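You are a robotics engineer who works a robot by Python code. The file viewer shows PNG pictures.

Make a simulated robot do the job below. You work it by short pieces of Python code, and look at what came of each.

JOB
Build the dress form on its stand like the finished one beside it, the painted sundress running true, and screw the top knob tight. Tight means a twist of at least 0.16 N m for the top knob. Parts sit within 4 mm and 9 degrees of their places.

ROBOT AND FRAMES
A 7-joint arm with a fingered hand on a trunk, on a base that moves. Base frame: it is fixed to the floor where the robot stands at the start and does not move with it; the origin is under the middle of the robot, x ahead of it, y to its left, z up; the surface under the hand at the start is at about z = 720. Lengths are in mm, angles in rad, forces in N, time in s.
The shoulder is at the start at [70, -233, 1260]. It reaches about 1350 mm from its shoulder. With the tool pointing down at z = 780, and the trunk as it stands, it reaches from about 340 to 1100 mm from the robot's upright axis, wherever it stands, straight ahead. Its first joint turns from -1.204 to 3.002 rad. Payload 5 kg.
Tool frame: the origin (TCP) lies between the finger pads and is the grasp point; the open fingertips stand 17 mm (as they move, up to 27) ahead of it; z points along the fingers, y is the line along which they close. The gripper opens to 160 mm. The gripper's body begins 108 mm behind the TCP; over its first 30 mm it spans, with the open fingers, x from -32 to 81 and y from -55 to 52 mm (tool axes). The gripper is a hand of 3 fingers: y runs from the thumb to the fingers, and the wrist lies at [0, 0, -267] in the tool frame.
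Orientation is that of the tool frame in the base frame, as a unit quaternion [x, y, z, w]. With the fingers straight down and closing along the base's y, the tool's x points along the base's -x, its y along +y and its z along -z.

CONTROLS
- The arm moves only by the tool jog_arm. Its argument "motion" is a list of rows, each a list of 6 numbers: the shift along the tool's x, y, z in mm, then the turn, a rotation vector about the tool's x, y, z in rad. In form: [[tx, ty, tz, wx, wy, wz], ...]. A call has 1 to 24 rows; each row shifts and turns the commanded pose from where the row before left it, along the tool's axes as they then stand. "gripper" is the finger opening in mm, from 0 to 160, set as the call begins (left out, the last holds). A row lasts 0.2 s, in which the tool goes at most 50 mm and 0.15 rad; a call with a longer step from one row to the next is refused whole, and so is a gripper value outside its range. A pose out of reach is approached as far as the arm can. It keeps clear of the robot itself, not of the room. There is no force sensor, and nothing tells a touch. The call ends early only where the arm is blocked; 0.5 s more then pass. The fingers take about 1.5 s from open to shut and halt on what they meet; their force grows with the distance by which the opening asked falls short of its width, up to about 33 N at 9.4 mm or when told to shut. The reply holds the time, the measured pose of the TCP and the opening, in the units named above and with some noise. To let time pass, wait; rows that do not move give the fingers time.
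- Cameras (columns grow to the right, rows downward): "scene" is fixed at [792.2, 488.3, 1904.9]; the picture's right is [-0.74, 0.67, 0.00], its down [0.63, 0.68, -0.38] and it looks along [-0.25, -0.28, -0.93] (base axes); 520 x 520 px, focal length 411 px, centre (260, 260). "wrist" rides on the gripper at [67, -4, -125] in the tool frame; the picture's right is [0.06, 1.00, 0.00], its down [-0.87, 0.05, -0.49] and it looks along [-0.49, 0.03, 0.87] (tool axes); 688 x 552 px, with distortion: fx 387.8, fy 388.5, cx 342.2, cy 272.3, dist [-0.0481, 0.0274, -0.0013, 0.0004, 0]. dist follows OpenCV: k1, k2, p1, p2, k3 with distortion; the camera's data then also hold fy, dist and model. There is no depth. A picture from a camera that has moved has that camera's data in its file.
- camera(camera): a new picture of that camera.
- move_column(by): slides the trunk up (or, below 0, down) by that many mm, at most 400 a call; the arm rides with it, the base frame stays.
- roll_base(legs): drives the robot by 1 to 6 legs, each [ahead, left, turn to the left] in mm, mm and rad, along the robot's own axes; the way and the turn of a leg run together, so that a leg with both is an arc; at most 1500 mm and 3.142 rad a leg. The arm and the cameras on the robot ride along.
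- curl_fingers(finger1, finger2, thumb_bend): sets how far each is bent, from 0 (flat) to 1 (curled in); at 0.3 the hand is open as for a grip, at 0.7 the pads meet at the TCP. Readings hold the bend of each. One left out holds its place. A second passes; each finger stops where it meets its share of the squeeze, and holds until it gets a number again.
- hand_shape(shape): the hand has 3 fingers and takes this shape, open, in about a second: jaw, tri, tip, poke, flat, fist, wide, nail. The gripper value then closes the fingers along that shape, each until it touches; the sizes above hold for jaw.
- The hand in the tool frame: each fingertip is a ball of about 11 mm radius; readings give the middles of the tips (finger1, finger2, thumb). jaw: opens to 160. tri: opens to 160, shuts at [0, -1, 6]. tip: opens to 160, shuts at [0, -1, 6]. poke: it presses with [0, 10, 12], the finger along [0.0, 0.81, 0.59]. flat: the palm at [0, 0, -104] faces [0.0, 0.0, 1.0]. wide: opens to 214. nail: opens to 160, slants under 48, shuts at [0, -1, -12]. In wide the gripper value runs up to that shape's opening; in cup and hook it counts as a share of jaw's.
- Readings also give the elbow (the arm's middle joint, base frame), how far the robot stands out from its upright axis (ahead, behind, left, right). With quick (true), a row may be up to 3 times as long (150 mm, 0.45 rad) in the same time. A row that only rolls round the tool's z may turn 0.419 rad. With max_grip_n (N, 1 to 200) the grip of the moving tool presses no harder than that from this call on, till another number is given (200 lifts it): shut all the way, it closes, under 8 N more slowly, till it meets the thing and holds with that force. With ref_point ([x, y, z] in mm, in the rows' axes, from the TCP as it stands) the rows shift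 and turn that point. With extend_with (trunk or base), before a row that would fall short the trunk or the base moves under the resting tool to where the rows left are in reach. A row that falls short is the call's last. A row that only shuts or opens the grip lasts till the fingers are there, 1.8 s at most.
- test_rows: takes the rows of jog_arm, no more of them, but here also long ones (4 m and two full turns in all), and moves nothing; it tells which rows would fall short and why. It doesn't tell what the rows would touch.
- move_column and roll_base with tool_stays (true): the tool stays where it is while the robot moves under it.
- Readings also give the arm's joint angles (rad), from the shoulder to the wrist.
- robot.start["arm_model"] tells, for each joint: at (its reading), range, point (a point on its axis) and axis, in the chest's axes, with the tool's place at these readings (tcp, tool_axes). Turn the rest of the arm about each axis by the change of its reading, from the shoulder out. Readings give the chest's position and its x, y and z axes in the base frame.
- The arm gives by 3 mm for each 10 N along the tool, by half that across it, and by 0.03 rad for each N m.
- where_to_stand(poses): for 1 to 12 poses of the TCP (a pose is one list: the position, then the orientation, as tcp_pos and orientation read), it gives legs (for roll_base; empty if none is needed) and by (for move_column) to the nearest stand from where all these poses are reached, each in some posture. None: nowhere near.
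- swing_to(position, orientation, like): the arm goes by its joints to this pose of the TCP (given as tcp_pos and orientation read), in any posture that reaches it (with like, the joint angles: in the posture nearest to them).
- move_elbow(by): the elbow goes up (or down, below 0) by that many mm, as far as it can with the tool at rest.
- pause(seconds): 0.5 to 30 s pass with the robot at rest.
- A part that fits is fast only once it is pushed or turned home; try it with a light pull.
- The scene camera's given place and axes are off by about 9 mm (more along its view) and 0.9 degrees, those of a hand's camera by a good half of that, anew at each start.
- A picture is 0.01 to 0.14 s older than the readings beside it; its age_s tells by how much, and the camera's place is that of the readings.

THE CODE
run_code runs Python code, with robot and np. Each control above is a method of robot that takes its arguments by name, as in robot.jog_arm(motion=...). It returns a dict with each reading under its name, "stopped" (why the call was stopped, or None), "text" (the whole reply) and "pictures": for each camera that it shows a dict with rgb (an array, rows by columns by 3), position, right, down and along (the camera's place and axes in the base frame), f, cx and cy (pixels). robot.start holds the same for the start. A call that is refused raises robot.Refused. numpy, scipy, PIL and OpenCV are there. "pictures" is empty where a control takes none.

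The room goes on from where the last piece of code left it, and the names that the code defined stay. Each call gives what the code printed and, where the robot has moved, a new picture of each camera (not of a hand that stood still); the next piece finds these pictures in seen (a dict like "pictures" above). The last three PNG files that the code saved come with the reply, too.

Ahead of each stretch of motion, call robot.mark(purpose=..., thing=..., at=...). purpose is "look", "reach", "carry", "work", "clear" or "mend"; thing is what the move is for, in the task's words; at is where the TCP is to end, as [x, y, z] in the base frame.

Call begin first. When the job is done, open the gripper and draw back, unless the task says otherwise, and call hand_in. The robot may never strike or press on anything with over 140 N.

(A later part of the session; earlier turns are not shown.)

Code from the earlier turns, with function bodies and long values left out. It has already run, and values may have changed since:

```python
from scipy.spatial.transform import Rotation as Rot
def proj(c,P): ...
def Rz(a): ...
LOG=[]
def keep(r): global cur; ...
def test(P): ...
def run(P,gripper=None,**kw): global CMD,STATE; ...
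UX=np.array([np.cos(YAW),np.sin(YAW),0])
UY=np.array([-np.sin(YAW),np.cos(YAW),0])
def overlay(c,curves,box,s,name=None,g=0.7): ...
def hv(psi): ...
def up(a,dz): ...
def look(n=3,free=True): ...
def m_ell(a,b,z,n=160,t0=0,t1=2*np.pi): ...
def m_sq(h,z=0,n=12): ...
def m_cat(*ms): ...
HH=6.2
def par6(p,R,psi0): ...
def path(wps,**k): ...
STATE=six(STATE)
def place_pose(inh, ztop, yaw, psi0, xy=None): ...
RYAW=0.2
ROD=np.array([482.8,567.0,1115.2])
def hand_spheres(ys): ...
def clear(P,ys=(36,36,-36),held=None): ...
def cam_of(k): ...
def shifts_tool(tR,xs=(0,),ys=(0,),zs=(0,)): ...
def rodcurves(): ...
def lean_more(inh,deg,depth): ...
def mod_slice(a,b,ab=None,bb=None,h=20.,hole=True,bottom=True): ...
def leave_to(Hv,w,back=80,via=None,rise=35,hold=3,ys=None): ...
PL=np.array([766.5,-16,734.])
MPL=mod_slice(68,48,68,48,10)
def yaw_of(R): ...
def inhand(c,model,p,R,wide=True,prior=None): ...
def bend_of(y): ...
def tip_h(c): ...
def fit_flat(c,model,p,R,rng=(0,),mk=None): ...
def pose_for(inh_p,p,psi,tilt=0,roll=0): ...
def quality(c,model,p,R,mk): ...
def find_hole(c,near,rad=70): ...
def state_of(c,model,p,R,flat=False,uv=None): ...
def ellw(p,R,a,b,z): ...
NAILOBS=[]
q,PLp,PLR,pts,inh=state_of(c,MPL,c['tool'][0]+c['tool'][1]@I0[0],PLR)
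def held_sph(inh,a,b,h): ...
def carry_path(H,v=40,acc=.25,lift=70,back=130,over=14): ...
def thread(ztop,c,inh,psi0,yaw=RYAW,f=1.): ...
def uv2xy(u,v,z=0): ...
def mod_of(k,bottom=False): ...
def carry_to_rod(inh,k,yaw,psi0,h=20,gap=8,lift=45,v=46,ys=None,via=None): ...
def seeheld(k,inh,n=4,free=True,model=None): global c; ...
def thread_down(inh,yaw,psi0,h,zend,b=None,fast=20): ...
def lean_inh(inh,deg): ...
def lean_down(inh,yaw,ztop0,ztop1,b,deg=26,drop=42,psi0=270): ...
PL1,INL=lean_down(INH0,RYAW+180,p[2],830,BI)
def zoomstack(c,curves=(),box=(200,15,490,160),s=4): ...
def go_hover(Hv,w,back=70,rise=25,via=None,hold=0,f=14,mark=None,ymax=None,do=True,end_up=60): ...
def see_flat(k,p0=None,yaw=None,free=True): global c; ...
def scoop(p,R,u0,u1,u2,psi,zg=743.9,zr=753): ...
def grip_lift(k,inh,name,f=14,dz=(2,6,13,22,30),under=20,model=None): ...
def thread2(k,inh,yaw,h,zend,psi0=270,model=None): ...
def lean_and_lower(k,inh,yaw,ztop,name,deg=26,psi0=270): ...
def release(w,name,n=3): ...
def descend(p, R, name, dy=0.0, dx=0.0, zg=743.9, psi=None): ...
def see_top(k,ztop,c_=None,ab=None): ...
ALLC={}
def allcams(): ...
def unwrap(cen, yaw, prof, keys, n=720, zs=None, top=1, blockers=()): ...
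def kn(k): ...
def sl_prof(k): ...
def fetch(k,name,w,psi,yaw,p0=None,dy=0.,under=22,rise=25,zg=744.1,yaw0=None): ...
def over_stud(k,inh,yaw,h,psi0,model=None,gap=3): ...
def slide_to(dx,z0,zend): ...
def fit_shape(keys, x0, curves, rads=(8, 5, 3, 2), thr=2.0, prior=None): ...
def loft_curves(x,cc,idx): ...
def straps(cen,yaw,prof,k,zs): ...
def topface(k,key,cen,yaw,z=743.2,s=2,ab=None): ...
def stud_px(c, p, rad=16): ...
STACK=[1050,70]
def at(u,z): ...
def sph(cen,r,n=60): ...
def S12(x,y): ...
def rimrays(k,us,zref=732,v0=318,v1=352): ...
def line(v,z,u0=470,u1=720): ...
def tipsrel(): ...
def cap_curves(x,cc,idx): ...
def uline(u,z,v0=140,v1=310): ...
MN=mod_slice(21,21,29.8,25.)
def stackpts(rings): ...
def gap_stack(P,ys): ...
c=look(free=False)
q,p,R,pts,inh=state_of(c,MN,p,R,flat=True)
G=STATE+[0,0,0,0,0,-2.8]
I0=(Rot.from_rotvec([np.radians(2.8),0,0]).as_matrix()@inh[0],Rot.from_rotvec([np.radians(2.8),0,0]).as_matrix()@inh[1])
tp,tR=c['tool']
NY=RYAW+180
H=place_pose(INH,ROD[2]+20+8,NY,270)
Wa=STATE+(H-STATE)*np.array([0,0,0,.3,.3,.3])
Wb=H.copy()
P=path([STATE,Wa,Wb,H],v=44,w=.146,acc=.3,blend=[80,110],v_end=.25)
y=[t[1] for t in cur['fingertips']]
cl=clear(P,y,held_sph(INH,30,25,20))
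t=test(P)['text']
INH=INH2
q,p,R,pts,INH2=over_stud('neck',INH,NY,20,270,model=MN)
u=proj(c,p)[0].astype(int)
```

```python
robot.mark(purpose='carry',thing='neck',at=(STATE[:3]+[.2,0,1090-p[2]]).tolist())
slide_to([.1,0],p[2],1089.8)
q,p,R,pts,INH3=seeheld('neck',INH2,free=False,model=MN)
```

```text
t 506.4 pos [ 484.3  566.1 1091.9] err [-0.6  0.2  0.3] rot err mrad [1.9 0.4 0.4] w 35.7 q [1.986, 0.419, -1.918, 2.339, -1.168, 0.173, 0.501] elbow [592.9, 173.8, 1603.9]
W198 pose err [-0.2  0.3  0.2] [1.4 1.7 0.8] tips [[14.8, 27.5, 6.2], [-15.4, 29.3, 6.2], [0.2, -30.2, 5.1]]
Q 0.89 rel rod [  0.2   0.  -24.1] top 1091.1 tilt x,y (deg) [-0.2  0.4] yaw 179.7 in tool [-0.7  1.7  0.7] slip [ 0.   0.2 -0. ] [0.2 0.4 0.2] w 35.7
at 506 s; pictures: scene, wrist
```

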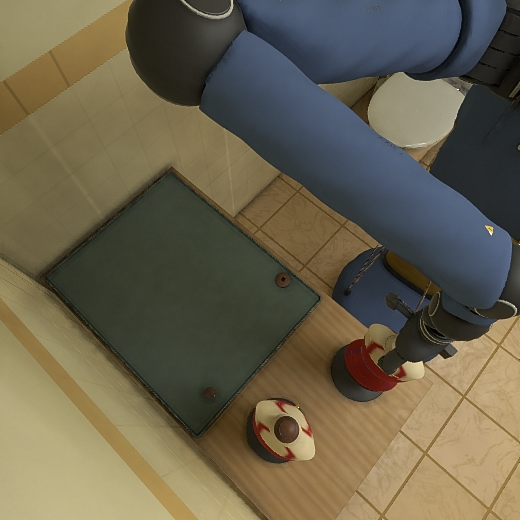

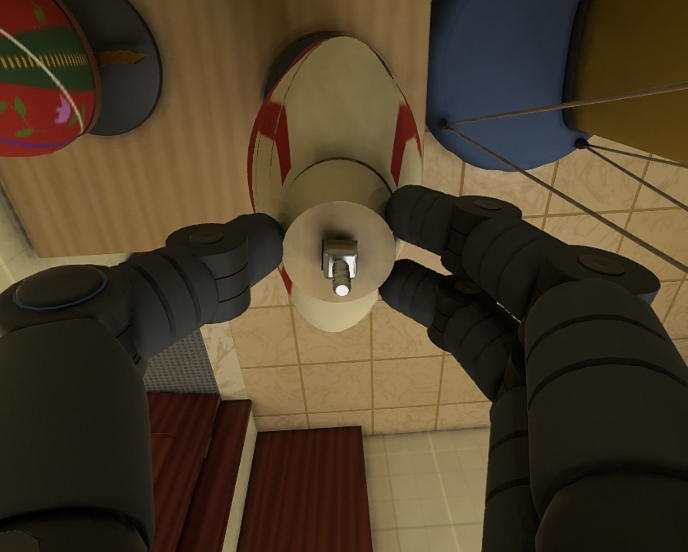

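```python
robot.mark(purpose='clear',thing='neck',at=STATE[:3].tolist())
r=keep(robot.hand_shape(shape='nail'));print(r['width'],r['fingertips'])
c=look(n=4)
p,R,pts=see_top('neck',1089.5,ab=(21,21))
STACK[0]=1090
print('NAILOBS',NAILOBS)
print('PL',PL,'PLR',PLR,'PL1',PL1)
try: print([x.cell_contents for x in MPL.__closure__])
except Exception as e: print(e)
last=None
for i,l in enumerate(LOG):
    if 'fingertips' in l and l['time_s']<330:
        t=np.array(l['fingertips'])
        if t[:,2].mean()<2: print(i,l['time_s'],l['width'],l['fingertips'],np.round(l['tcp_pos'],1).tolist())
```

```text
150.1 [[15.3, 89.2, 7.2], [-14.3, 87.9, 6.6], [0.3, -90.8, 5.0]]
W199 pose err [-0.3  0.5  0.2] [1.  0.6 1. ] tips [[15.3, 89.2, 7.2], [-14.3, 87.9, 6.6], [0.3, -90.8, 5.0]]
fit n 194 med 0.06 inl 0.97 sd [0.  0.1 0.1 0.2 0.2 8.6]
top [ 482.8  567.2 1089.4] tilt x,y (deg) [0.  0.1] yaw -0.0
NAILOBS []
PL [766.5 -16.  734. ] PLR [[ 1.  -0.3 -0. ]
 [ 0.3  1.   0. ]
 [ 0.  -0.   1. ]] PL1 [[ 483.9  567.3 1077.3  271.3    1.8   -0.8]
 [ 484.   566.9 1072.8  271.3    5.9   -1.3]
 [ 484.1  566.3 1066.8  271.4   11.1   -2. ]
 [ 484.2  565.7 1059.8  271.5   16.2   -2.6]
 [ 484.3  565.  1051.1  271.8   21.4   -3.3]
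 [ 484.4  564.4 1040.6  272.    25.5   -3.8]]
[68, 68, 48, 48, True, 10, True]
25 60.1 25.7 [[14.4, 22.7, -11.8], [-14.9, 22.8, -11.3], [-0.9, -25.0, -12.7]] [858.5, 293.8, 786.4]
26 61.9 26.1 [[14.4, 22.7, -11.8], [-14.9, 23.4, -11.6], [-0.9, -25.0, -12.7]] [865.0, 296.8, 725.6]
27 62.7 26.3 [[14.6, 23.9, -12.1], [-14.9, 23.4, -11.6], [-0.9, -25.0, -12.7]] [863.8, 296.9, 723.2]
28 64.5 11.9 [[15.1, 10.7, -12.0], [-14.7, 20.9, -11.8], [-0.3, -18.2, -13.7]] [863.6, 296.5, 722.7]
29 66.3 7.7 [[14.9, 8.8, -11.4], [-15.0, 16.4, -11.5], [-0.3, -18.2, -13.7]] [864.6, 296.1, 780.9]
30 68.0 0.0 [[15.2, 6.0, -12.2], [-15.1, 12.1, -11.6], [-0.9, -10.1, -14.1]] [873.9, 294.3, 730.1]
31 69.1 29.6 [[14.5, 24.6, -11.6], [-14.2, 24.0, -12.0], [-0.7, -26.4, -12.4]] [874.9, 296.1, 729.0]
32 70.1 28.5 [[14.5, 24.6, -11.6], [-14.9, 24.2, -10.6], [-0.7, -26.4, -12.4]] [863.3, 289.8, 722.7]
33 71.4 9.4 [[14.9, 9.4, -12.2], [-15.2, 16.6, -11.6], [0.0, -20.2, -12.7]] [863.2, 289.9, 722.8]
34 72.4 4.6 [[15.1, 9.5, -11.7], [-15.3, 10.9, -13.7], [-0.2, -17.5, -12.8]] [862.4, 291.7, 737.4]
35 73.1 2.5 [[15.5, 10.8, -11.0], [-14.6, 10.1, -14.1], [0.8, -16.1, -12.1]] [863.4, 291.9, 727.7]
36 74.6 36.4 [[14.7, 29.3, -10.5], [-15.3, 29.0, -10.7], [0.0, -29.9, -13.6]] [863.6, 291.7, 727.2]
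37 76.0 36.9 [[14.7, 29.3, -10.5], [-15.2, 28.9, -12.1], [0.0, -29.9, -13.6]] [883.0, 292.7, 723.1]
38 77.5 12.5 [[15.4, 9.9, -10.9], [-15.1, 18.2, -11.9], [-0.4, -22.8, -12.7]] [883.2, 292.9, 722.8]
39 78.8 3.6 [[14.8, 7.4, -11.6], [-15.2, 13.7, -11.1], [-0.2, -15.1, -13.9]] [882.9, 292.0, 747.7]
40 80.7 31.2 [[14.3, 25.3, -12.0], [-15.2, 26.4, -12.3], [0.6, -27.8, -12.7]] [883.1, 294.1, 722.2]
41 81.4 22.2 [[15.3, 19.8, -12.2], [-14.6, 20.4, -12.5], [-0.2, -23.1, -12.5]] [883.3, 294.2, 723.2]
42 82.3 13.6 [[14.6, 11.4, -12.0], [-14.9, 19.1, -12.0], [-0.2, -23.1, -12.5]] [883.9, 296.1, 724.3]
43 82.9 10.2 [[15.1, 9.2, -13.3], [-15.1, 17.3, -12.7], [0.1, -19.0, -13.9]] [883.3, 294.4, 724.7]
44 83.7 9.8 [[15.1, 9.2, -13.3], [-15.1, 17.3, -12.7], [0.1, -19.0, -13.9]] [883.3, 294.4, 725.0]
45 85.6 6.5 [[14.8, 8.2, -11.4], [-14.6, 15.9, -12.8], [0.3, -18.4, -13.3]] [883.7, 295.1, 745.5]
46 90.5 6.4 [[14.8, 8.2, -11.4], [-14.6, 15.9, -12.8], [0.3, -18.4, -13.3]] [460.2, 570.7, 1125.6]
47 92.7 6.0 [[15.3, 9.7, -11.2], [-14.6, 15.9, -12.8], [0.3, -18.4, -13.3]] [460.0, 571.6, 1081.0]
48 94.2 6.0 [[15.3, 9.7, -11.2], [-14.6, 15.9, -12.8], [0.3, -18.4, -13.3]] [460.1, 572.0, 1022.6]
49 95.4 46.5 [[15.0, 31.7, -12.2], [-14.8, 32.0, -12.0], [0.1, -34.3, -13.3]] [459.9, 572.9, 1021.4]
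148 298.4 65.5 [[15.0, 43.4, 1.7], [-14.9, 43.0, 1.3], [-0.2, -44.1, -0.1]] [483.7, 564.2, 1080.1]
at 507 s; pictures: scene, wrist
```

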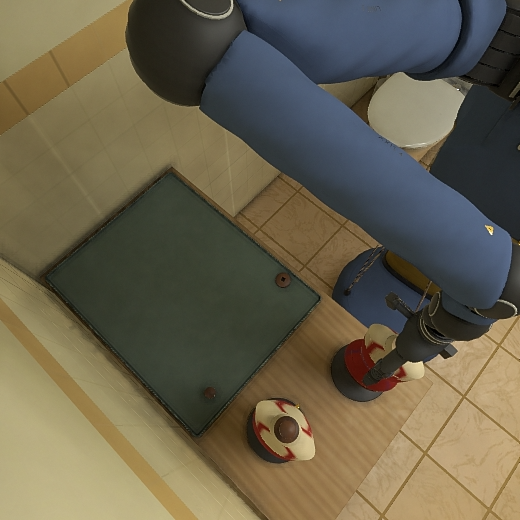

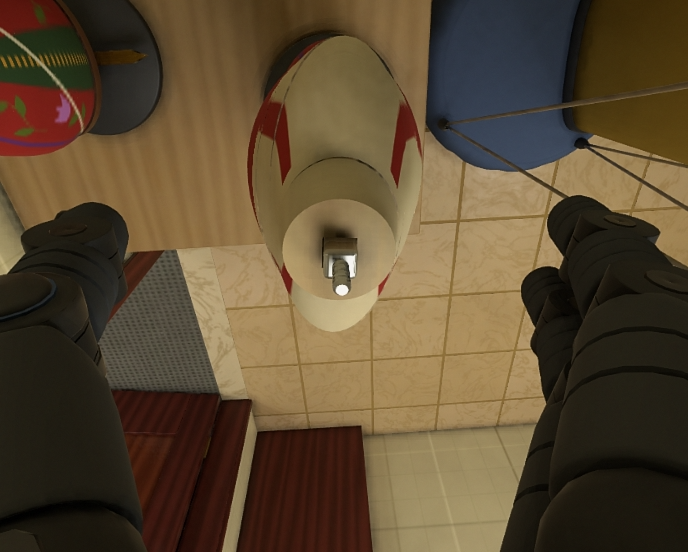

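```python
for i,l in enumerate(LOG):
    if 'fingertips' in l and 60<i<150:
        R_=Rot.from_quat(l['orientation']).as_matrix();a=par6(np.array(l['tcp_pos']),R_,270)
        print(i,l['time_s'],l['width'],l['fingertips'],a.round(1).tolist())
```

```text
1.1, 5.0]] [772.0, -17.4, 754.5, 285.7, 0.0, 0.0]
81 152.0 98.9 [[14.7, 60.8, 5.9], [-14.6, 60.5, 6.5], [0.4, -61.1, 5.0]] [770.6, -17.1, 742.1, 285.5, 0.1, -0.4]
82 152.9 92.6 [[15.3, 56.6, 6.2], [-14.7, 55.6, 6.1], [-0.6, -59.1, 5.0]] [771.8, -17.5, 741.7, 285.5, 0.1, -0.4]
83 155.2 80.0 [[15.8, 49.4, 6.7], [-14.5, 49.7, 6.7], [-0.6, -51.7, 5.2]] [771.5, -16.4, 751.4, 285.5, -0.1, -0.1]
84 156.3 81.5 [[15.2, 51.2, 5.6], [-14.6, 50.8, 6.0], [0.1, -51.9, 4.1]] [775.8, -17.0, 779.6, 285.6, -0.1, -0.1]
85 157.2 159.4 [[14.5, 87.1, 6.9], [-14.9, 88.6, 7.1], [0.7, -90.1, 6.6]] [775.8, -16.8, 779.5, 285.6, -0.1, -0.1]
86 159.1 99.2 [[15.5, 58.1, 6.0], [-14.8, 57.5, 6.7], [0.0, -61.0, 5.3]] [775.8, -16.8, 779.5, 285.6, -0.1, -0.1]
87 160.2 70.7 [[15.4, 44.3, 5.1], [-15.1, 44.1, 4.5], [-0.2, -46.1, 4.2]] [775.8, -16.7, 779.5, 285.6, -0.1, -0.1]
88 161.5 78.3 [[15.6, 50.0, 6.1], [-14.7, 50.4, 5.9], [0.2, -50.7, 5.6]] [775.8, -16.9, 748.0, 285.5, -0.1, -0.1]
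89 162.3 79.4 [[15.6, 50.0, 6.1], [-15.1, 51.6, 7.1], [-0.3, -51.8, 4.9]] [776.4, -15.9, 747.9, 285.4, -0.1, -0.3]
90 163.0 68.0 [[14.6, 45.6, 3.0], [-15.3, 45.6, 4.2], [0.4, -45.4, 1.6]] [777.3, -16.8, 747.8, 285.5, -0.0, -0.3]
91 165.0 69.4 [[14.6, 45.6, 3.0], [-15.0, 45.0, 4.9], [0.4, -45.7, 2.5]] [775.4, -17.2, 757.6, 285.5, 0.1, -0.1]
92 167.5 69.4 [[14.6, 45.6, 3.0], [-15.0, 45.0, 4.9], [0.4, -45.7, 2.5]] [776.4, -16.0, 778.0, 285.5, 0.1, -0.1]
93 172.8 69.2 [[14.6, 45.6, 3.0], [-15.0, 45.0, 4.9], [-0.4, -45.5, 2.5]] [479.8, 565.1, 1149.9, 270.3, 0.7, -1.0]
94 174.7 69.2 [[14.6, 45.6, 3.0], [-15.0, 45.0, 4.9], [-0.4, -45.5, 2.5]] [479.1, 565.7, 1125.5, 269.7, 1.1, -0.7]
95 175.2 69.2 [[14.6, 45.6, 3.0], [-15.0, 45.0, 4.9], [-0.4, -45.5, 2.5]] [479.1, 565.5, 1125.6, 269.7, 1.1, -0.7]
96 176.8 69.4 [[14.9, 44.7, 5.2], [-15.0, 45.0, 4.9], [-0.2, -45.2, 2.6]] [480.3, 565.6, 1108.1, 269.7, 1.1, -0.7]
97 179.5 69.4 [[15.5, 43.4, 5.6], [-14.9, 44.2, 4.8], [-0.2, -45.2, 2.6]] [481.2, 565.5, 1020.1, 269.7, 1.1, -0.7]
98 181.7 115.8 [[14.9, 69.1, 6.2], [-14.9, 69.3, 5.8], [-0.2, -69.7, 4.8]] [481.0, 565.8, 1020.0, 269.7, 1.1, -0.7]
99 187.6 106.1 [[15.0, 64.1, 6.1], [-15.8, 64.0, 6.5], [0.0, -64.8, 5.5]] [875.7, 134.9, 785.6, 95.4, -0.1, -0.1]
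100 190.3 106.9 [[15.0, 64.1, 6.1], [-15.8, 64.0, 6.5], [0.0, -64.8, 5.5]] [863.2, 134.2, 743.5, 95.4, -0.1, -0.1]
101 191.4 93.9 [[14.9, 56.4, 6.5], [-15.5, 56.3, 6.6], [-0.8, -60.7, 5.0]] [863.0, 134.2, 743.3, 95.4, -0.0, -0.0]
102 192.8 90.8 [[15.1, 55.1, 5.7], [-15.4, 54.0, 5.8], [-0.2, -59.7, 4.3]] [863.5, 134.0, 774.2, 95.3, -0.0, -0.0]
103 198.1 90.7 [[15.1, 55.1, 5.7], [-15.4, 54.0, 5.8], [-0.2, -59.7, 4.3]] [481.2, 566.4, 1143.9, 271.5, -0.3, -0.2]
104 200.6 90.4 [[15.1, 55.1, 5.7], [-15.4, 54.0, 5.8], [-0.2, -59.7, 4.3]] [481.6, 566.7, 1079.4, 271.3, -0.3, -0.3]
105 201.6 100.7 [[15.6, 55.8, 5.2], [-15.5, 67.0, 6.2], [0.4, -58.9, 5.3]] [483.6, 566.8, 1079.3, 271.3, -0.3, -0.0]
106 203.2 98.4 [[15.6, 55.8, 5.2], [-15.5, 67.0, 6.2], [0.1, -56.5, 5.9]] [484.9, 563.0, 1041.9, 271.9, 25.1, -3.6]
107 205.6 97.5 [[15.6, 55.8, 5.2], [-15.5, 67.0, 6.2], [0.1, -56.5, 5.9]] [484.6, 560.9, 827.0, 268.8, 25.0, -4.7]
108 207.1 116.0 [[14.8, 68.5, 6.4], [-14.7, 68.9, 5.9], [0.5, -69.7, 5.1]] [484.6, 563.4, 827.8, 268.8, 25.0, -4.7]
109 212.2 108.3 [[14.7, 65.3, 7.4], [-14.9, 65.4, 6.8], [0.4, -66.7, 4.5]] [495.0, 105.5, 785.0, 95.1, -0.2, 0.2]
110 214.9 108.2 [[14.7, 65.3, 7.4], [-15.1, 65.1, 6.8], [0.4, -66.7, 4.5]] [508.1, 109.3, 743.4, 95.2, -0.0, -0.0]
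111 216.0 98.2 [[14.8, 60.2, 6.1], [-15.0, 60.4, 6.9], [0.4, -58.6, 5.3]] [508.0, 109.2, 743.6, 95.2, -0.0, -0.0]
112 217.5 97.7 [[14.8, 60.2, 6.1], [-15.0, 60.4, 6.9], [0.4, -58.6, 5.3]] [508.2, 109.0, 773.8, 95.2, -0.0, -0.0]
113 223.4 97.7 [[14.8, 60.2, 6.1], [-15.0, 60.4, 6.9], [0.4, -58.6, 5.3]] [481.4, 564.9, 1145.0, 271.2, 0.2, 0.1]
114 224.5 97.7 [[14.8, 60.2, 6.1], [-15.0, 60.4, 6.9], [0.4, -58.6, 5.3]] [484.0, 566.8, 1123.9, 271.1, 0.2, 0.0]
115 226.5 97.2 [[14.8, 60.2, 6.1], [-15.0, 60.4, 6.9], [0.2, -59.5, 4.6]] [483.8, 564.6, 1077.2, 271.1, 0.2, 0.0]
116 227.4 105.3 [[15.1, 61.5, 5.9], [-14.1, 71.6, 6.8], [-0.2, -58.6, 5.2]] [485.1, 566.3, 1078.1, 271.1, 0.1, 0.1]
117 230.4 104.7 [[15.1, 61.5, 5.9], [-14.1, 71.6, 6.8], [-0.1, -57.9, 5.0]] [485.9, 561.2, 874.8, 272.1, 25.8, -3.1]
118 231.8 104.7 [[15.1, 61.5, 5.9], [-14.1, 71.6, 6.8], [-0.1, -57.9, 5.0]] [484.6, 561.1, 851.8, 271.6, 25.6, -2.8]
119 233.1 111.2 [[14.3, 66.4, 5.5], [-14.4, 67.4, 6.7], [-0.2, -65.7, 5.2]] [485.2, 559.7, 850.9, 271.7, 25.4, -2.9]
120 235.8 113.2 [[14.3, 66.4, 5.5], [-14.4, 67.4, 6.7], [0.1, -68.7, 6.0]] [737.6, 289.8, 785.9, 275.1, 0.0, 0.0]
121 237.9 113.2 [[14.3, 66.4, 5.5], [-14.4, 67.4, 6.7], [0.1, -68.7, 6.0]] [737.4, 290.9, 744.5, 275.1, 0.1, 0.1]
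122 239.2 94.2 [[15.5, 56.7, 6.2], [-15.1, 56.2, 7.2], [-0.5, -61.1, 4.8]] [737.2, 290.9, 744.8, 275.2, 0.1, 0.2]
123 240.6 93.6 [[14.8, 56.7, 5.9], [-15.1, 56.2, 7.2], [-0.5, -61.1, 4.8]] [736.4, 291.1, 776.5, 275.2, 0.1, 0.2]
124 244.9 93.1 [[14.8, 56.7, 5.9], [-15.1, 56.2, 7.2], [0.2, -59.6, 4.7]] [479.4, 567.0, 1145.5, 270.3, 0.2, -0.3]
125 246.0 93.1 [[14.8, 56.7, 5.9], [-15.1, 56.2, 7.2], [0.2, -59.6, 4.7]] [481.6, 567.0, 1125.9, 270.3, 0.1, -0.4]
126 247.9 93.5 [[14.6, 57.3, 7.4], [-14.9, 56.6, 7.2], [0.2, -59.6, 4.7]] [481.9, 567.9, 1079.9, 270.6, 0.2, -0.2]
127 248.8 103.2 [[14.8, 57.9, 5.9], [-15.0, 68.6, 6.9], [-0.6, -60.2, 4.9]] [482.0, 566.4, 1079.7, 270.6, 0.2, -0.1]
128 251.7 102.2 [[15.5, 59.3, 6.5], [-14.9, 67.3, 7.4], [-0.4, -57.0, 5.9]] [485.0, 563.4, 896.5, 271.2, 25.5, -3.2]
129 253.0 101.7 [[15.5, 59.3, 6.5], [-14.9, 67.3, 7.4], [-0.4, -57.0, 5.9]] [485.7, 562.1, 876.3, 269.9, 25.5, -3.0]
130 254.2 110.4 [[15.2, 66.7, 6.2], [-14.9, 67.3, 7.4], [-0.7, -66.0, 5.0]] [484.3, 563.1, 875.8, 270.0, 25.5, -3.2]
131 259.0 103.6 [[15.1, 63.0, 5.8], [-14.7, 62.7, 6.6], [-0.2, -64.6, 4.6]] [524.5, -216.0, 786.6, 274.8, -0.2, -0.2]
132 261.8 103.7 [[15.1, 63.0, 5.8], [-15.5, 63.7, 6.8], [-0.2, -64.6, 4.6]] [532.5, -213.5, 742.6, 274.9, -0.2, -0.2]
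133 263.1 88.5 [[15.5, 53.2, 5.7], [-14.8, 53.9, 6.4], [-0.3, -56.8, 5.2]] [532.6, -213.5, 742.8, 274.8, -0.2, -0.2]
134 264.5 88.5 [[15.5, 53.2, 5.7], [-14.8, 53.9, 6.4], [-0.3, -56.8, 5.2]] [533.7, -214.9, 773.7, 274.8, -0.2, -0.0]
135 270.2 88.1 [[15.5, 53.2, 5.7], [-15.4, 53.6, 6.0], [-0.3, -56.8, 5.2]] [479.0, 566.8, 1144.8, 269.2, -0.5, -0.5]
136 271.4 88.1 [[15.5, 53.2, 5.7], [-15.4, 53.6, 6.0], [-0.3, -56.8, 5.2]] [480.5, 565.6, 1124.0, 269.4, -0.4, 0.1]
137 273.3 87.5 [[15.5, 53.2, 5.7], [-15.4, 53.6, 6.0], [0.2, -56.6, 5.4]] [481.2, 566.2, 1079.8, 269.4, -0.4, 0.1]
138 274.2 95.3 [[15.1, 54.6, 5.9], [-16.0, 64.9, 5.7], [-0.3, -55.0, 5.4]] [482.8, 566.2, 1078.8, 269.4, -0.4, 0.1]
139 277.0 93.8 [[15.1, 54.6, 5.9], [-15.4, 65.0, 6.2], [0.1, -53.7, 4.6]] [484.9, 561.4, 916.9, 270.0, 25.5, -3.3]
140 278.3 93.0 [[15.5, 53.0, 5.5], [-15.4, 65.0, 6.2], [0.1, -53.7, 4.6]] [483.1, 560.2, 896.4, 267.6, 23.7, -2.9]
141 279.5 105.8 [[14.4, 62.1, 6.2], [-15.2, 64.4, 6.8], [0.0, -63.8, 4.8]] [484.8, 560.7, 897.3, 267.6, 23.5, -2.9]
142 285.1 96.4 [[15.0, 58.6, 6.4], [-15.1, 59.1, 7.4], [0.3, -60.5, 6.3]] [621.7, 119.3, 786.4, 95.1, 0.3, -0.1]
143 286.6 96.4 [[15.0, 58.6, 6.4], [-15.1, 59.1, 7.4], [0.3, -60.5, 6.3]] [620.0, 118.4, 745.0, 95.6, 0.2, 0.0]
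144 287.8 77.3 [[14.6, 48.7, 6.5], [-15.3, 50.4, 5.9], [-0.4, -50.9, 4.8]] [619.7, 118.4, 745.3, 95.5, 0.3, -0.2]
145 289.2 77.2 [[14.6, 48.7, 6.5], [-15.3, 50.4, 5.9], [-0.4, -50.9, 4.8]] [620.0, 117.8, 774.3, 95.5, 0.2, -0.2]
146 295.1 76.6 [[14.6, 48.7, 6.5], [-15.0, 49.6, 6.2], [-0.4, -50.9, 4.8]] [479.7, 565.7, 1146.1, 269.7, 0.1, -0.7]
147 296.3 76.6 [[14.6, 48.7, 6.5], [-15.0, 49.6, 6.2], [-0.4, -50.9, 4.8]] [483.7, 567.3, 1125.1, 269.7, 0.1, -0.7]
148 298.4 65.5 [[15.0, 43.4, 1.7], [-14.9, 43.0, 1.3], [-0.2, -44.1, -0.1]] [483.7, 564.2, 1080.1, 269.7, 0.1, -0.7]
149 303.1 87.9 [[15.1, 54.3, 7.1], [-14.5, 54.1, 5.5], [0.4, -55.6, 3.9]] [778.1, -194.0, 787.6, 274.9, -0.1, -0.2]
at 507 s; pictures: none, as the robot has not moved
```

```python
def MC(p,R,c):
    # origin: middle of the hole's top edge; wall top 3.8 below, foot 11.9 below
    e=R.T@(c['position']-p);Ph,Th=m_sq(HH);Pt,Tt=m_ell(23.3,23.3,-3.8,160);Pb,Tb=m_ell(23.3,23.3,-11.8,160)
    n=Pb*[1,1,0]/23.3;v=e-Pb;v/=np.linalg.norm(v,axis=1)[:,None];k=(n*v).sum(1)>.12
    return m_cat((Pt,Tt),(Ph,Th),(Pb[k],Tb[k]))
PC=np.array([453.3,228.4,736.0]);RC_=Rz(np.radians(21.4))
cc=ALLC['W193'] if 'W193' in allcams() else None
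Hv=np.r_[PC[:2],768,364.75,0,0]
A=STATE+np.r_[hv(STATE[3])*80+[0,0,32],5,0,1]
B=Hv+np.r_[3,35,60,-9,0,0]
P=path([STATE,A,B,Hv],blend=[50,55],w=.135,v=48)
cl=clear(P[2:],(60,60,-60));t=test(P)['text'];print(len(P),cl,t[:60])
RINGS=[(810,75,60),(1010,72,52),(1030,70,42),(1050,70.1,31),(1070,30,25),(1090,21,21),(1090,6,6),(1115,3,3)]
g=gap_stack(np.vstack([STATE,P]),(50,50,-50));print(g[:24],g.min())
assert g.min()>6 and 'every row' in t and cl['model'][0]>30
robot.mark(purpose='reach',thing='cap',at=Hv[:3].tolist())
run(P,gripper=48,max_grip_n=5)
c=look()
q,p,R,pts,inh=state_of(c,MC,PC,RC_,flat=True)
print('u,v',p@UX,p@UY)
overlay(c,[(pts,(255,0,0)),(uline(437.5,733),(0,255,0))],(170,80,520,360),3,'z1.png',g=.5);
```

```text
16 {'rod': (81.3, 0), 'stack': (19.5, 0), 'model': (129.5, 0), 'back': (376.3, 0), 'right': (481.1, 13), 'floor': (24.5, 13)} every row is in reach
fingertips at the last pose, as now be
[16.3 15.8 15.6 15.6 15.9 17.4 20.  23.7 28.3 35.7 44.1 48.3 51.6 48.3 45.7 43.7 42.6 41.5 41.4 42.4 44.1 45.9 47.8 49.5] 15.6
t 511.7 pos [453.  227.3 769.4] err [-0.3 -1.1  1.4] rot err mrad [ 0.   0.  -0.9] w 48.4 q [1.393, 1.122, -2.124, 2.271, -1.037, -0.504, -2.046] elbow [414.2, -149.3, 1333.2]
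W200 pose err [-0.5 -1.1  1.6] [ 0.  -0.6  0.7] tips [[15.3, 34.5, -12.7], [-14.7, 34.1, -11.5], [0.4, -36.3, -12.5]]
Q 0.83 [452.5 229.2 734.6] tilt x,y (deg) [-0.1 -0. ] yaw 21.5 in tool [-0.2 -2.  35. ] [-0.001, 0.001, -1.0] tips [[4.3, -39.3, 47.7], [-24.3, -30.3, 46.5], [10.5, 32.7, 47.5]]
u,v 471.0971752760629 188.0607821823015
at 512 s; pictures: scene, wrist, z1.png
```

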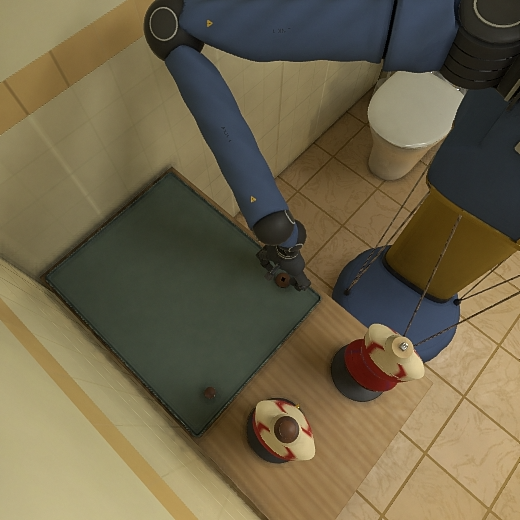

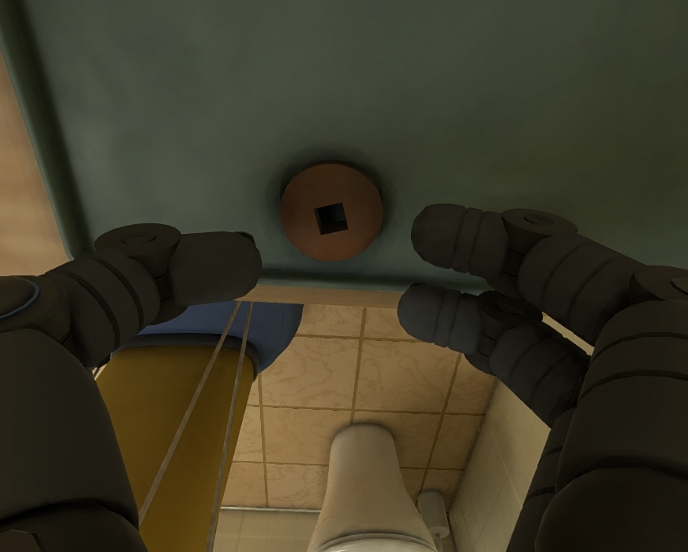

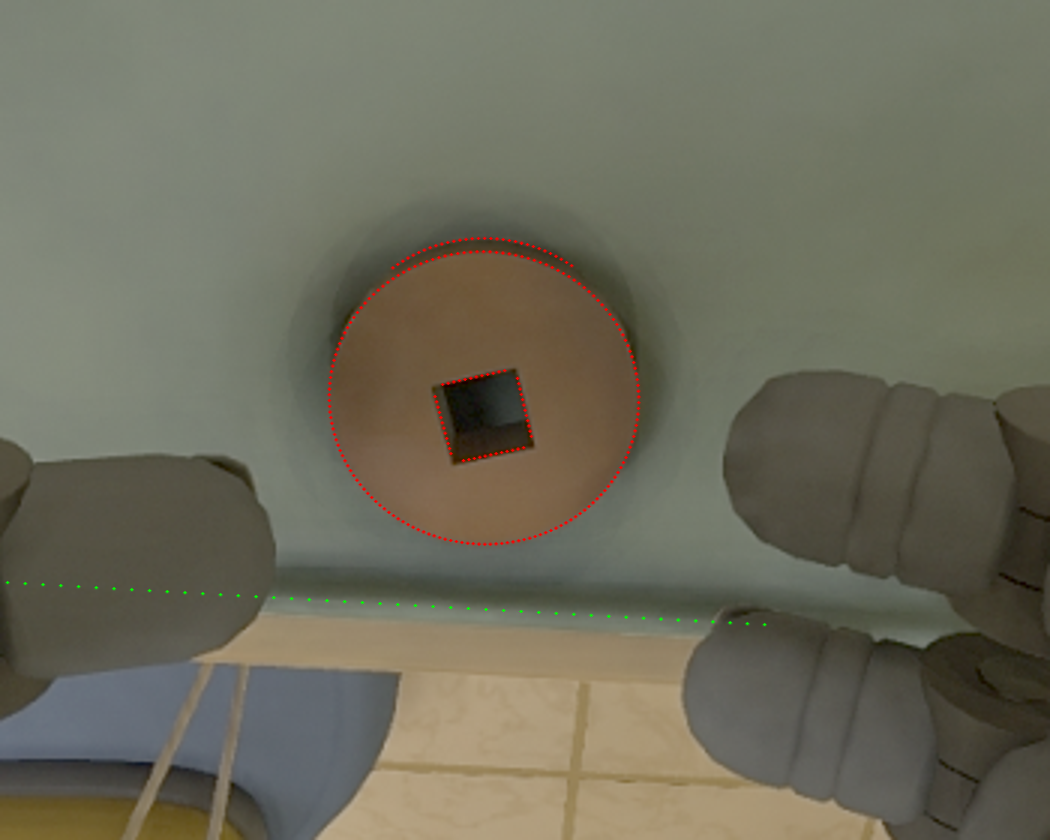

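```python
allcams()
def cap_curves2(x,cc,idx):
    cx,cy,z1,z2,yw,r,z0,hh=x;R=Rz(np.radians(yw));p=np.array([cx,cy,0])
    Pt,Tt=m_ell(r,r,z1,120);Pb,Tb=m_ell(r,r,z0,120);Ph,Th=m_sq(hh);Ph=Ph+[0,0,z2]
    if idx is None:
        e=R.T@(cc['position']-p);n=Pb*[1,1,0]/r;v=e-Pb;v/=np.linalg.norm(v,axis=1)[:,None];d=(n*v).sum(1);idx=(d>-.75,d>.15)
    return np.vstack([Pt[idx[0]],Pb[idx[1]],Ph])@R.T+p,np.vstack([Tt[idx[0]],Tb[idx[1]],Th])@R.T,idx
xc,n=fit_shape(['W181','W188','W0','W193','W194','W200','W163'],[453,228.7,731.7,735.7,21.4,23.1,723.7,HH],cap_curves2,rads=(4,3,2),prior=[5,5,5,5,15,3,.5,1]);print(xc.round(2),n,HH)
```

```text
[453.1 229.1 732.3 736.3  21.6  23.  724.4   6.3] [142, 58, 196, 162, 143, 189, 216] 6.2
at 512 s; pictures: none, as the robot has not moved
```

```python
def MC(p,R,c):
    e=R.T@(c['position']-p);Ph,Th=m_sq(6.25);Pt,Tt=m_ell(23.,23.,-4.,160);Pb,Tb=m_ell(23.,23.,-12.,160)
    n=Pb*[1,1,0]/23.;v=e-Pb;v/=np.linalg.norm(v,axis=1)[:,None];k=(n*v).sum(1)>.12
    return m_cat((Pt,Tt),(Ph,Th),(Pb[k],Tb[k]))
q,p,R,pts,inh=state_of(c,MC,np.array([453.1,229.1,736.2]),R,flat=True)
tp,tR=c['tool'];want=np.array([0,-.3,-8.0])
G=STATE+np.r_[tR@(inh[0]-want),0,0,0];G[2]+=.4
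d=STATE[2]-G[2];rows=[]
for f,g in((.7,.2),(1,.5),(1,.78),(1,.94),(1,1.)):
    a=STATE+(G-STATE)*f;a[2]=STATE[2]-d*g;rows.append(a)
robot.mark(purpose='reach',thing='cap',at=G[:3].tolist())
run(np.array(rows))
c=look(n=4,free=False)
q,p,R,pts,inh=state_of(c,MC,p,R,flat=True)
```

```text
Q 0.90 [453.3 229.3 736.8] tilt x,y (deg) [-0.1 -0.1] yaw 21.5 in tool [ 0.6 -2.  32.7] [-0.001, 0.001, -1.0] tips [[3.6, -39.1, 45.5], [-25.0, -30.1, 44.3], [9.7, 33.0, 45.2]]
t 513.0 pos [453.1 228.4 728.8] err [-0.7 -1.7  1.1] rot err mrad [0.  0.  1.1] w 48.4 q [1.346, 1.098, -2.133, 2.222, -0.981, -0.527, -2.082] elbow [423.2, -136.9, 1305.8]
W201 pose err [-0.7 -1.6  1.1] [-0.6 -0.1  1.6] tips [[15.3, 34.5, -12.7], [-14.7, 34.1, -11.5], [0.4, -36.3, -12.5]]
Q 0.88 [452.8 228.3 736.1] tilt x,y (deg) [-0.1 -0.1] yaw 21.5 in tool [-0.3  0.2 -7.3] [-0.001, 0.003, -1.0] tips [[5.1, -37.3, 5.4], [-23.5, -28.3, 4.3], [11.2, 34.8, 5.1]]
at 513 s; pictures: scene, wrist
```

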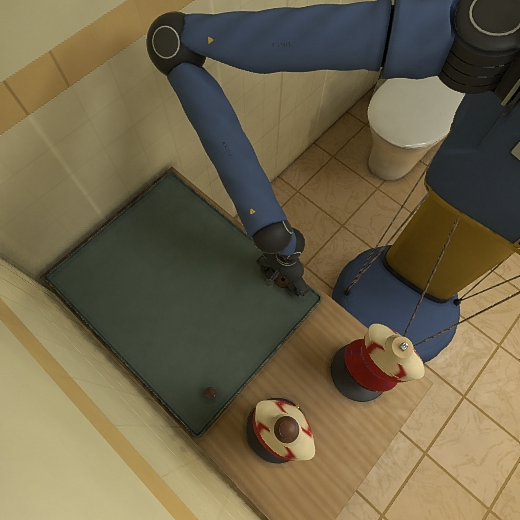

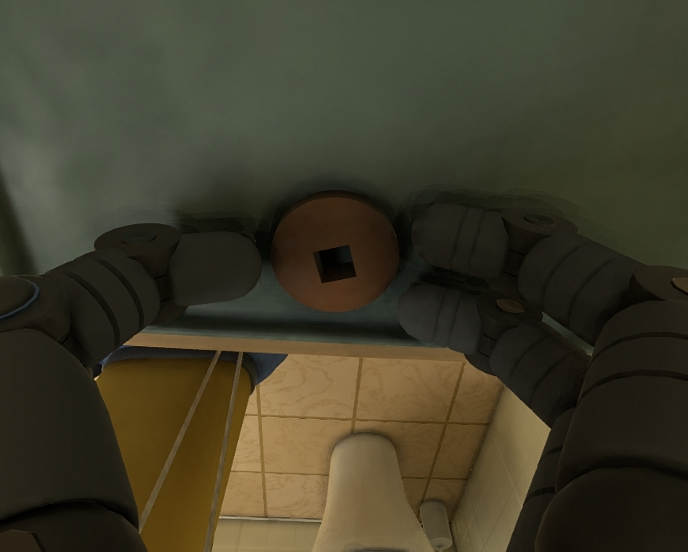

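```python
G=up(STATE,-.9)
run(np.array([G,G,G]),gripper=22,max_grip_n=10)
c=look(n=4,free=False)
q,p,R,pts,inh=state_of(c,MC,p,R)
tp,tR=c['tool'];print('radial',[round(float(np.linalg.norm((R.T@(tp+tR@np.array(t)-p))[:2])),1) for t in cur['fingertips']])
```

```text
t 514.4 pos [454.2 229.1 727.2] err [ 0.4 -1.   0.4] rot err mrad [ 2.   0.1 -0.9] w 34.8 q [1.344, 1.098, -2.133, 2.22, -0.977, -0.527, -2.086] elbow [423.3, -141.2, 1307.0]
W202 pose err [ 0.3 -1.2  0.8] [ 1.4 -0.4  0.1] tips [[14.9, 28.2, -11.9], [-14.3, 28.5, -12.0], [0.1, -30.6, -12.5]]
Q 0.91 [453.8 228.1 736. ] tilt x,y (deg) [-0.2  0.4] yaw 21.3 in tool [-0.3  0.8 -8.5] [-0.002, -0.008, -1.0] tips [[6.8, -30.6, 3.2], [-21.3, -22.6, 3.3], [9.3, 29.9, 4.3]]
radial [31.4, 31.1, 31.4]
at 514 s; pictures: scene, wrist
```

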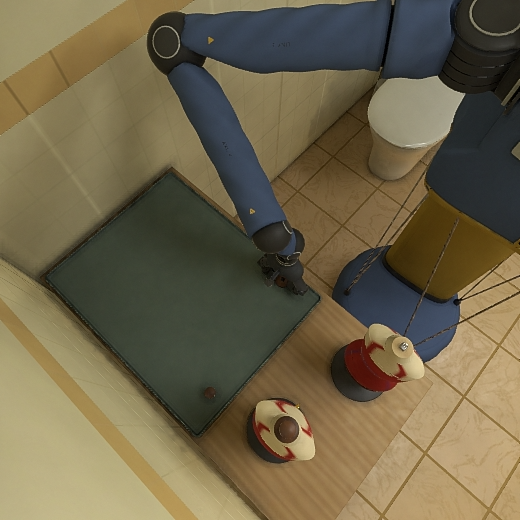

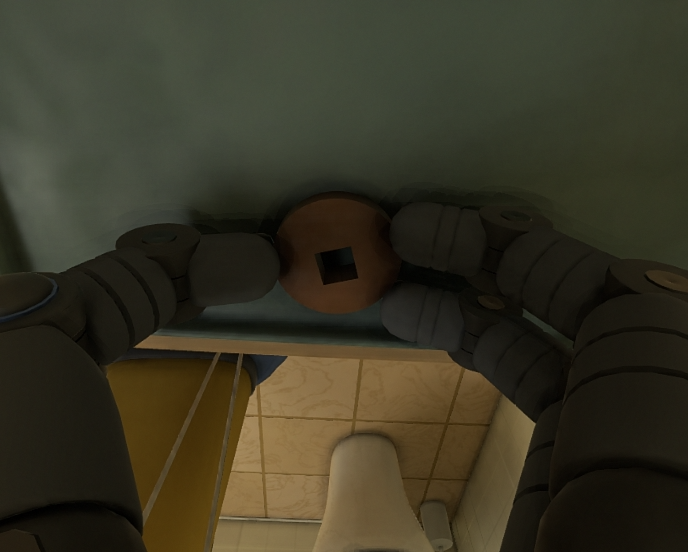

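```python
robot.mark(purpose='carry',thing='cap',at=up(STATE,32)[:3].tolist())
run(np.array([up(STATE,d) for d in (2.5,9,20,32)]))
q,p,R,pts,INH=seeheld('cap',inh,free=False,model=MC)
```

```text
t 515.6 pos [454.2 231.  759.6] err [0.4 0.9 0.8] rot err mrad [ 2.1 -1.9 -0.9] w 34.6 q [1.386, 1.121, -2.112, 2.271, -1.04, -0.506, -2.042] elbow [416.0, -147.8, 1317.9]
W203 pose err [ 0.2 -0.2  0.9] [ 1.4 -2.4  0.7] tips [[15.3, 27.4, -12.1], [-14.3, 28.5, -12.0], [0.1, -30.6, -12.5]]
Q 0.93 rel rod [ -29.1 -337.8 -347.4] top 767.8 tilt x,y (deg) [-0.3  0.5] yaw 21.2 in tool [-0.4  0.7 -8.1] slip [-0.1 -0.1  0.3] [-0.1 -0.   0.1] w 34.6
at 516 s; pictures: scene, wrist
```

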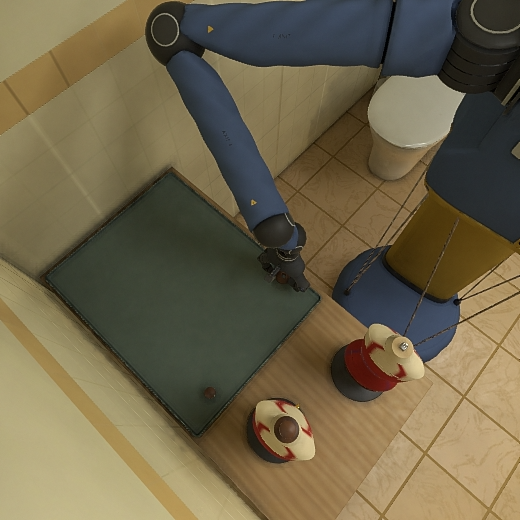

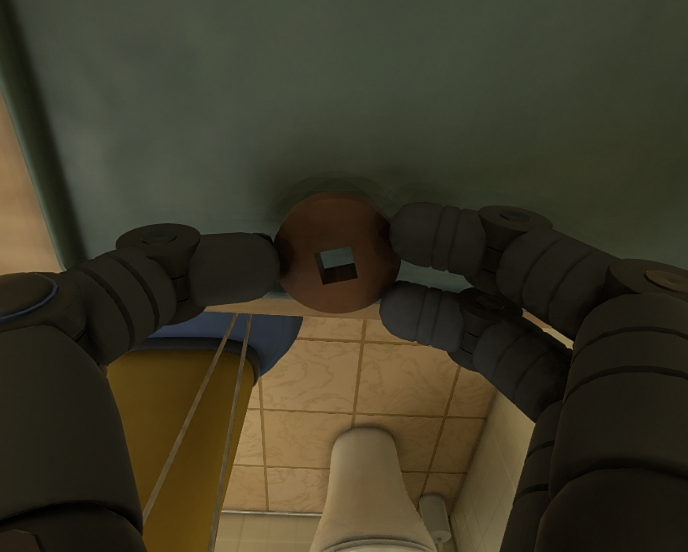

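```python
H=place_pose(INH,ROD[2]+12+10,RYAW,344);print(H)
Wa=STATE+(H-STATE)*np.array([0,0,0,.2,.2,.2]);Wa[:3]=[480,250,830]
Wb=H.copy();Wb[:3]=[H[0]+8,H[1]-175,H[2]+16];Wb[3:]=H[3:]+(STATE-H)[3:]*.16
P=path([STATE,Wa,Wb,H],v=42,w=.13,acc=.3,blend=[60,110],v_end=.25)
def nail_spheres(ys):
    S=hand_spheres(ys);n=27;E=[]
    for x,y in zip((15,-15,0),ys):
        sg=np.sign(y);t=np.array([x,y,-12.]);d=np.array([x,y+sg*27,-19.]);pp=np.array([x,sg*60,-60.])
        E+=[np.r_[t,11.5],np.r_[(t+d)/2,12],np.r_[d,14],np.r_[(d+pp)/2,16],np.r_[pp,17]]
    return np.vstack([E,S[n:]])
_hs=hand_spheres;S_=nail_spheres([t[1] for t in cur['fingertips']]);hand_spheres=lambda ys:S_
cl=clear(P,None,held_sph(INH,23,23,12));hand_spheres=_hs
t=test(P)['text'];print(len(P),cl,t[:200])
assert 'every row' in t and len(P)<=24 and cl['rod'][0]>7 and cl['stack'][0]>15 and cl['model'][0]>30
robot.mark(purpose='carry',thing='cap',at=H[:3].tolist())
run(P)
q,p,R,pts,INH2=seeheld('cap',INH,model=MC)
u=proj(c,p)[0].astype(int)
overlay(c,rodcurves()+[(pts,(255,0,0))],(u[0]-80,u[1]-110,u[0]+80,u[1]+50),6,'z1.png',g=.6);
```

```text
[ 483.4  567.6 1129.1  343.8    0.1    0.6]
17 {'rod': (10.2, 15), 'stack': (35.2, 16), 'model': (179.3, 10), 'back': (358.5, 16), 'right': (488.3, 0), 'floor': (41.4, 0)} every row is in reach
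fingertips at the last pose, as now bent (base frame): [[488.0, 538.0, 1141.0], [459.0, 545.0, 1141.0], [490.0, 597.0, 1142.0]]
t 519.5 pos [ 481.7  567.8 1129.7] err [-1.7  0.2  0.6] rot err mrad [-0.9 -1.9  8.8] w 34.0 q [2.07, 0.422, -1.866, 2.358, -1.19, 0.253, -0.796] elbow [571.3, 174.0, 1632.5]
W204 pose err [-1.5  0.4  0.8] [-0.5 -1.5  7.9] tips [[15.3, 27.4, -12.1], [-14.3, 28.5, -12.0], [0.1, -30.6, -12.5]]
Q 0.89 rel rod [-1.3  0.6 22.8] top 1138.0 tilt x,y (deg) [-0.2  0.2] yaw 1.6 in tool [-0.2  0.4 -8.1] slip [ 0.2 -0.3  0.1] [-0.2  0.1 -0.9] w 34.0
at 520 s; pictures: scene, wrist, z1.png
```

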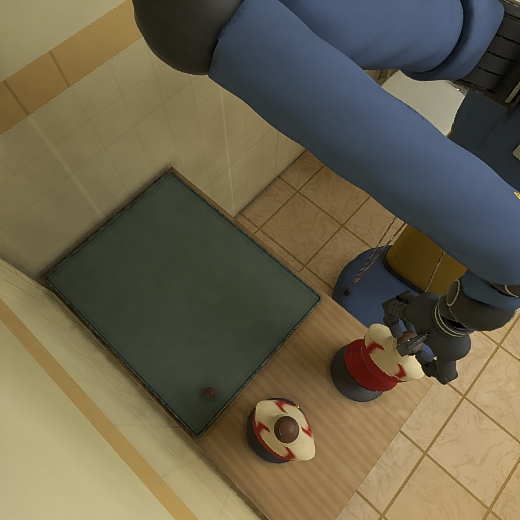

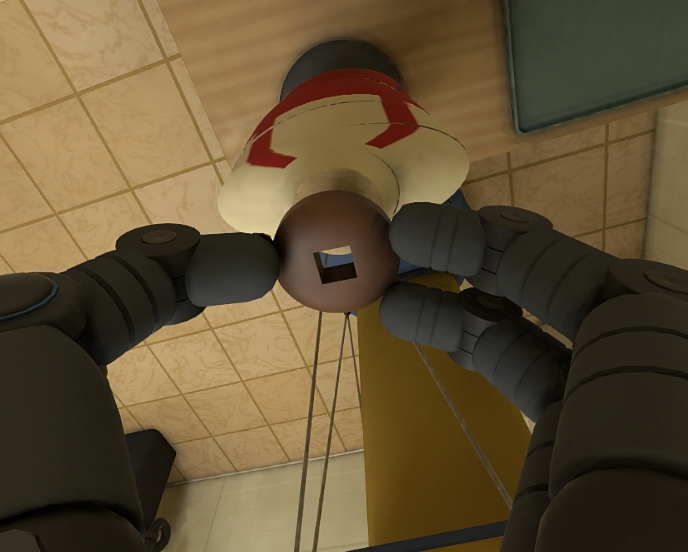

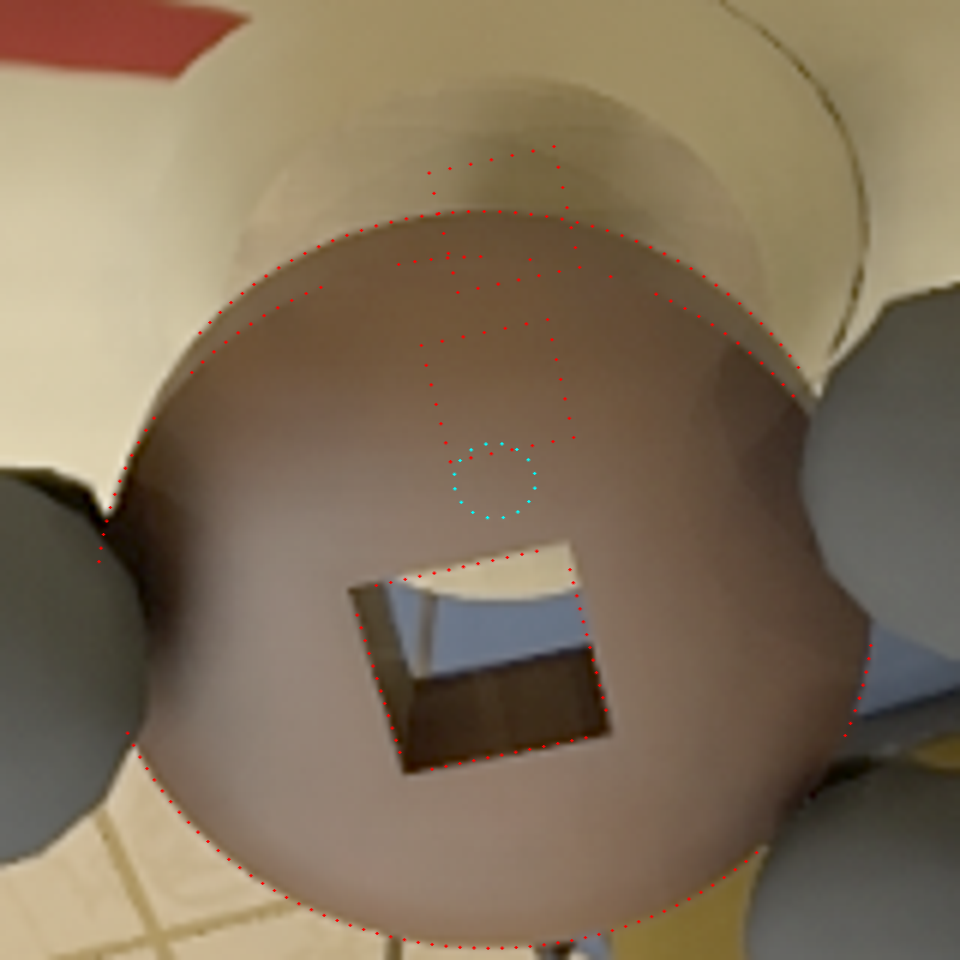

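```python
INH=INH2
G=STATE+[-.2,-.4,1114.6-p[2],-.9,0,0];d=STATE[2]-G[2];rows=[]
for f,g in((.6,.2),(1,.5),(1,.8),(1,1.)):
    a=STATE+(G-STATE)*f;a[2]=STATE[2]-d*g;rows.append(a)
robot.mark(purpose='carry',thing='cap',at=G[:3].tolist())
run(np.array(rows))
q,p,R,pts,INH2=seeheld('cap',INH,model=MC)
u=proj(c,p)[0].astype(int)
overlay(c,rodcurves()+[(pts,(255,0,0))],(u[0]-40,u[1]-40,u[0]+40,u[1]+40),11,'z1.png',g=.6);
```

```text
t 520.8 pos [ 482.1  567.9 1106.8] err [-1.1  0.7  1.1] rot err mrad [0.  4.2 4.2] w 34.0 q [2.039, 0.412, -1.897, 2.358, -1.173, 0.204, -0.78] elbow [584.2, 180.7, 1618.5]
W205 pose err [-0.5  0.9  1.4] [-0.4  2.9  5.2] tips [[15.3, 27.4, -12.1], [-14.3, 28.5, -12.0], [0.1, -30.6, -12.5]]
Q 0.58 [ 488.9  567.4 1118.9] tilt x,y (deg) [13.3  3.4] yaw 5.6 in tool [  6.1  -1.2 -11.8] [0.2, -0.132, -0.971] tips [[-2.2, -29.9, -1.7], [-29.2, -19.5, -7.8], [5.2, 29.4, 3.3]]
Q 0.58 rel rod [6.1 0.4 3.7] top 1118.9 tilt x,y (deg) [13.3  3.4] yaw 5.6 in tool [  6.1  -1.2 -11.8] slip [ 6.3 -1.6 -3.8] [ -6.4 -12.2  -4.9] w 34.0
at 521 s; pictures: scene, wrist, z1.png
```

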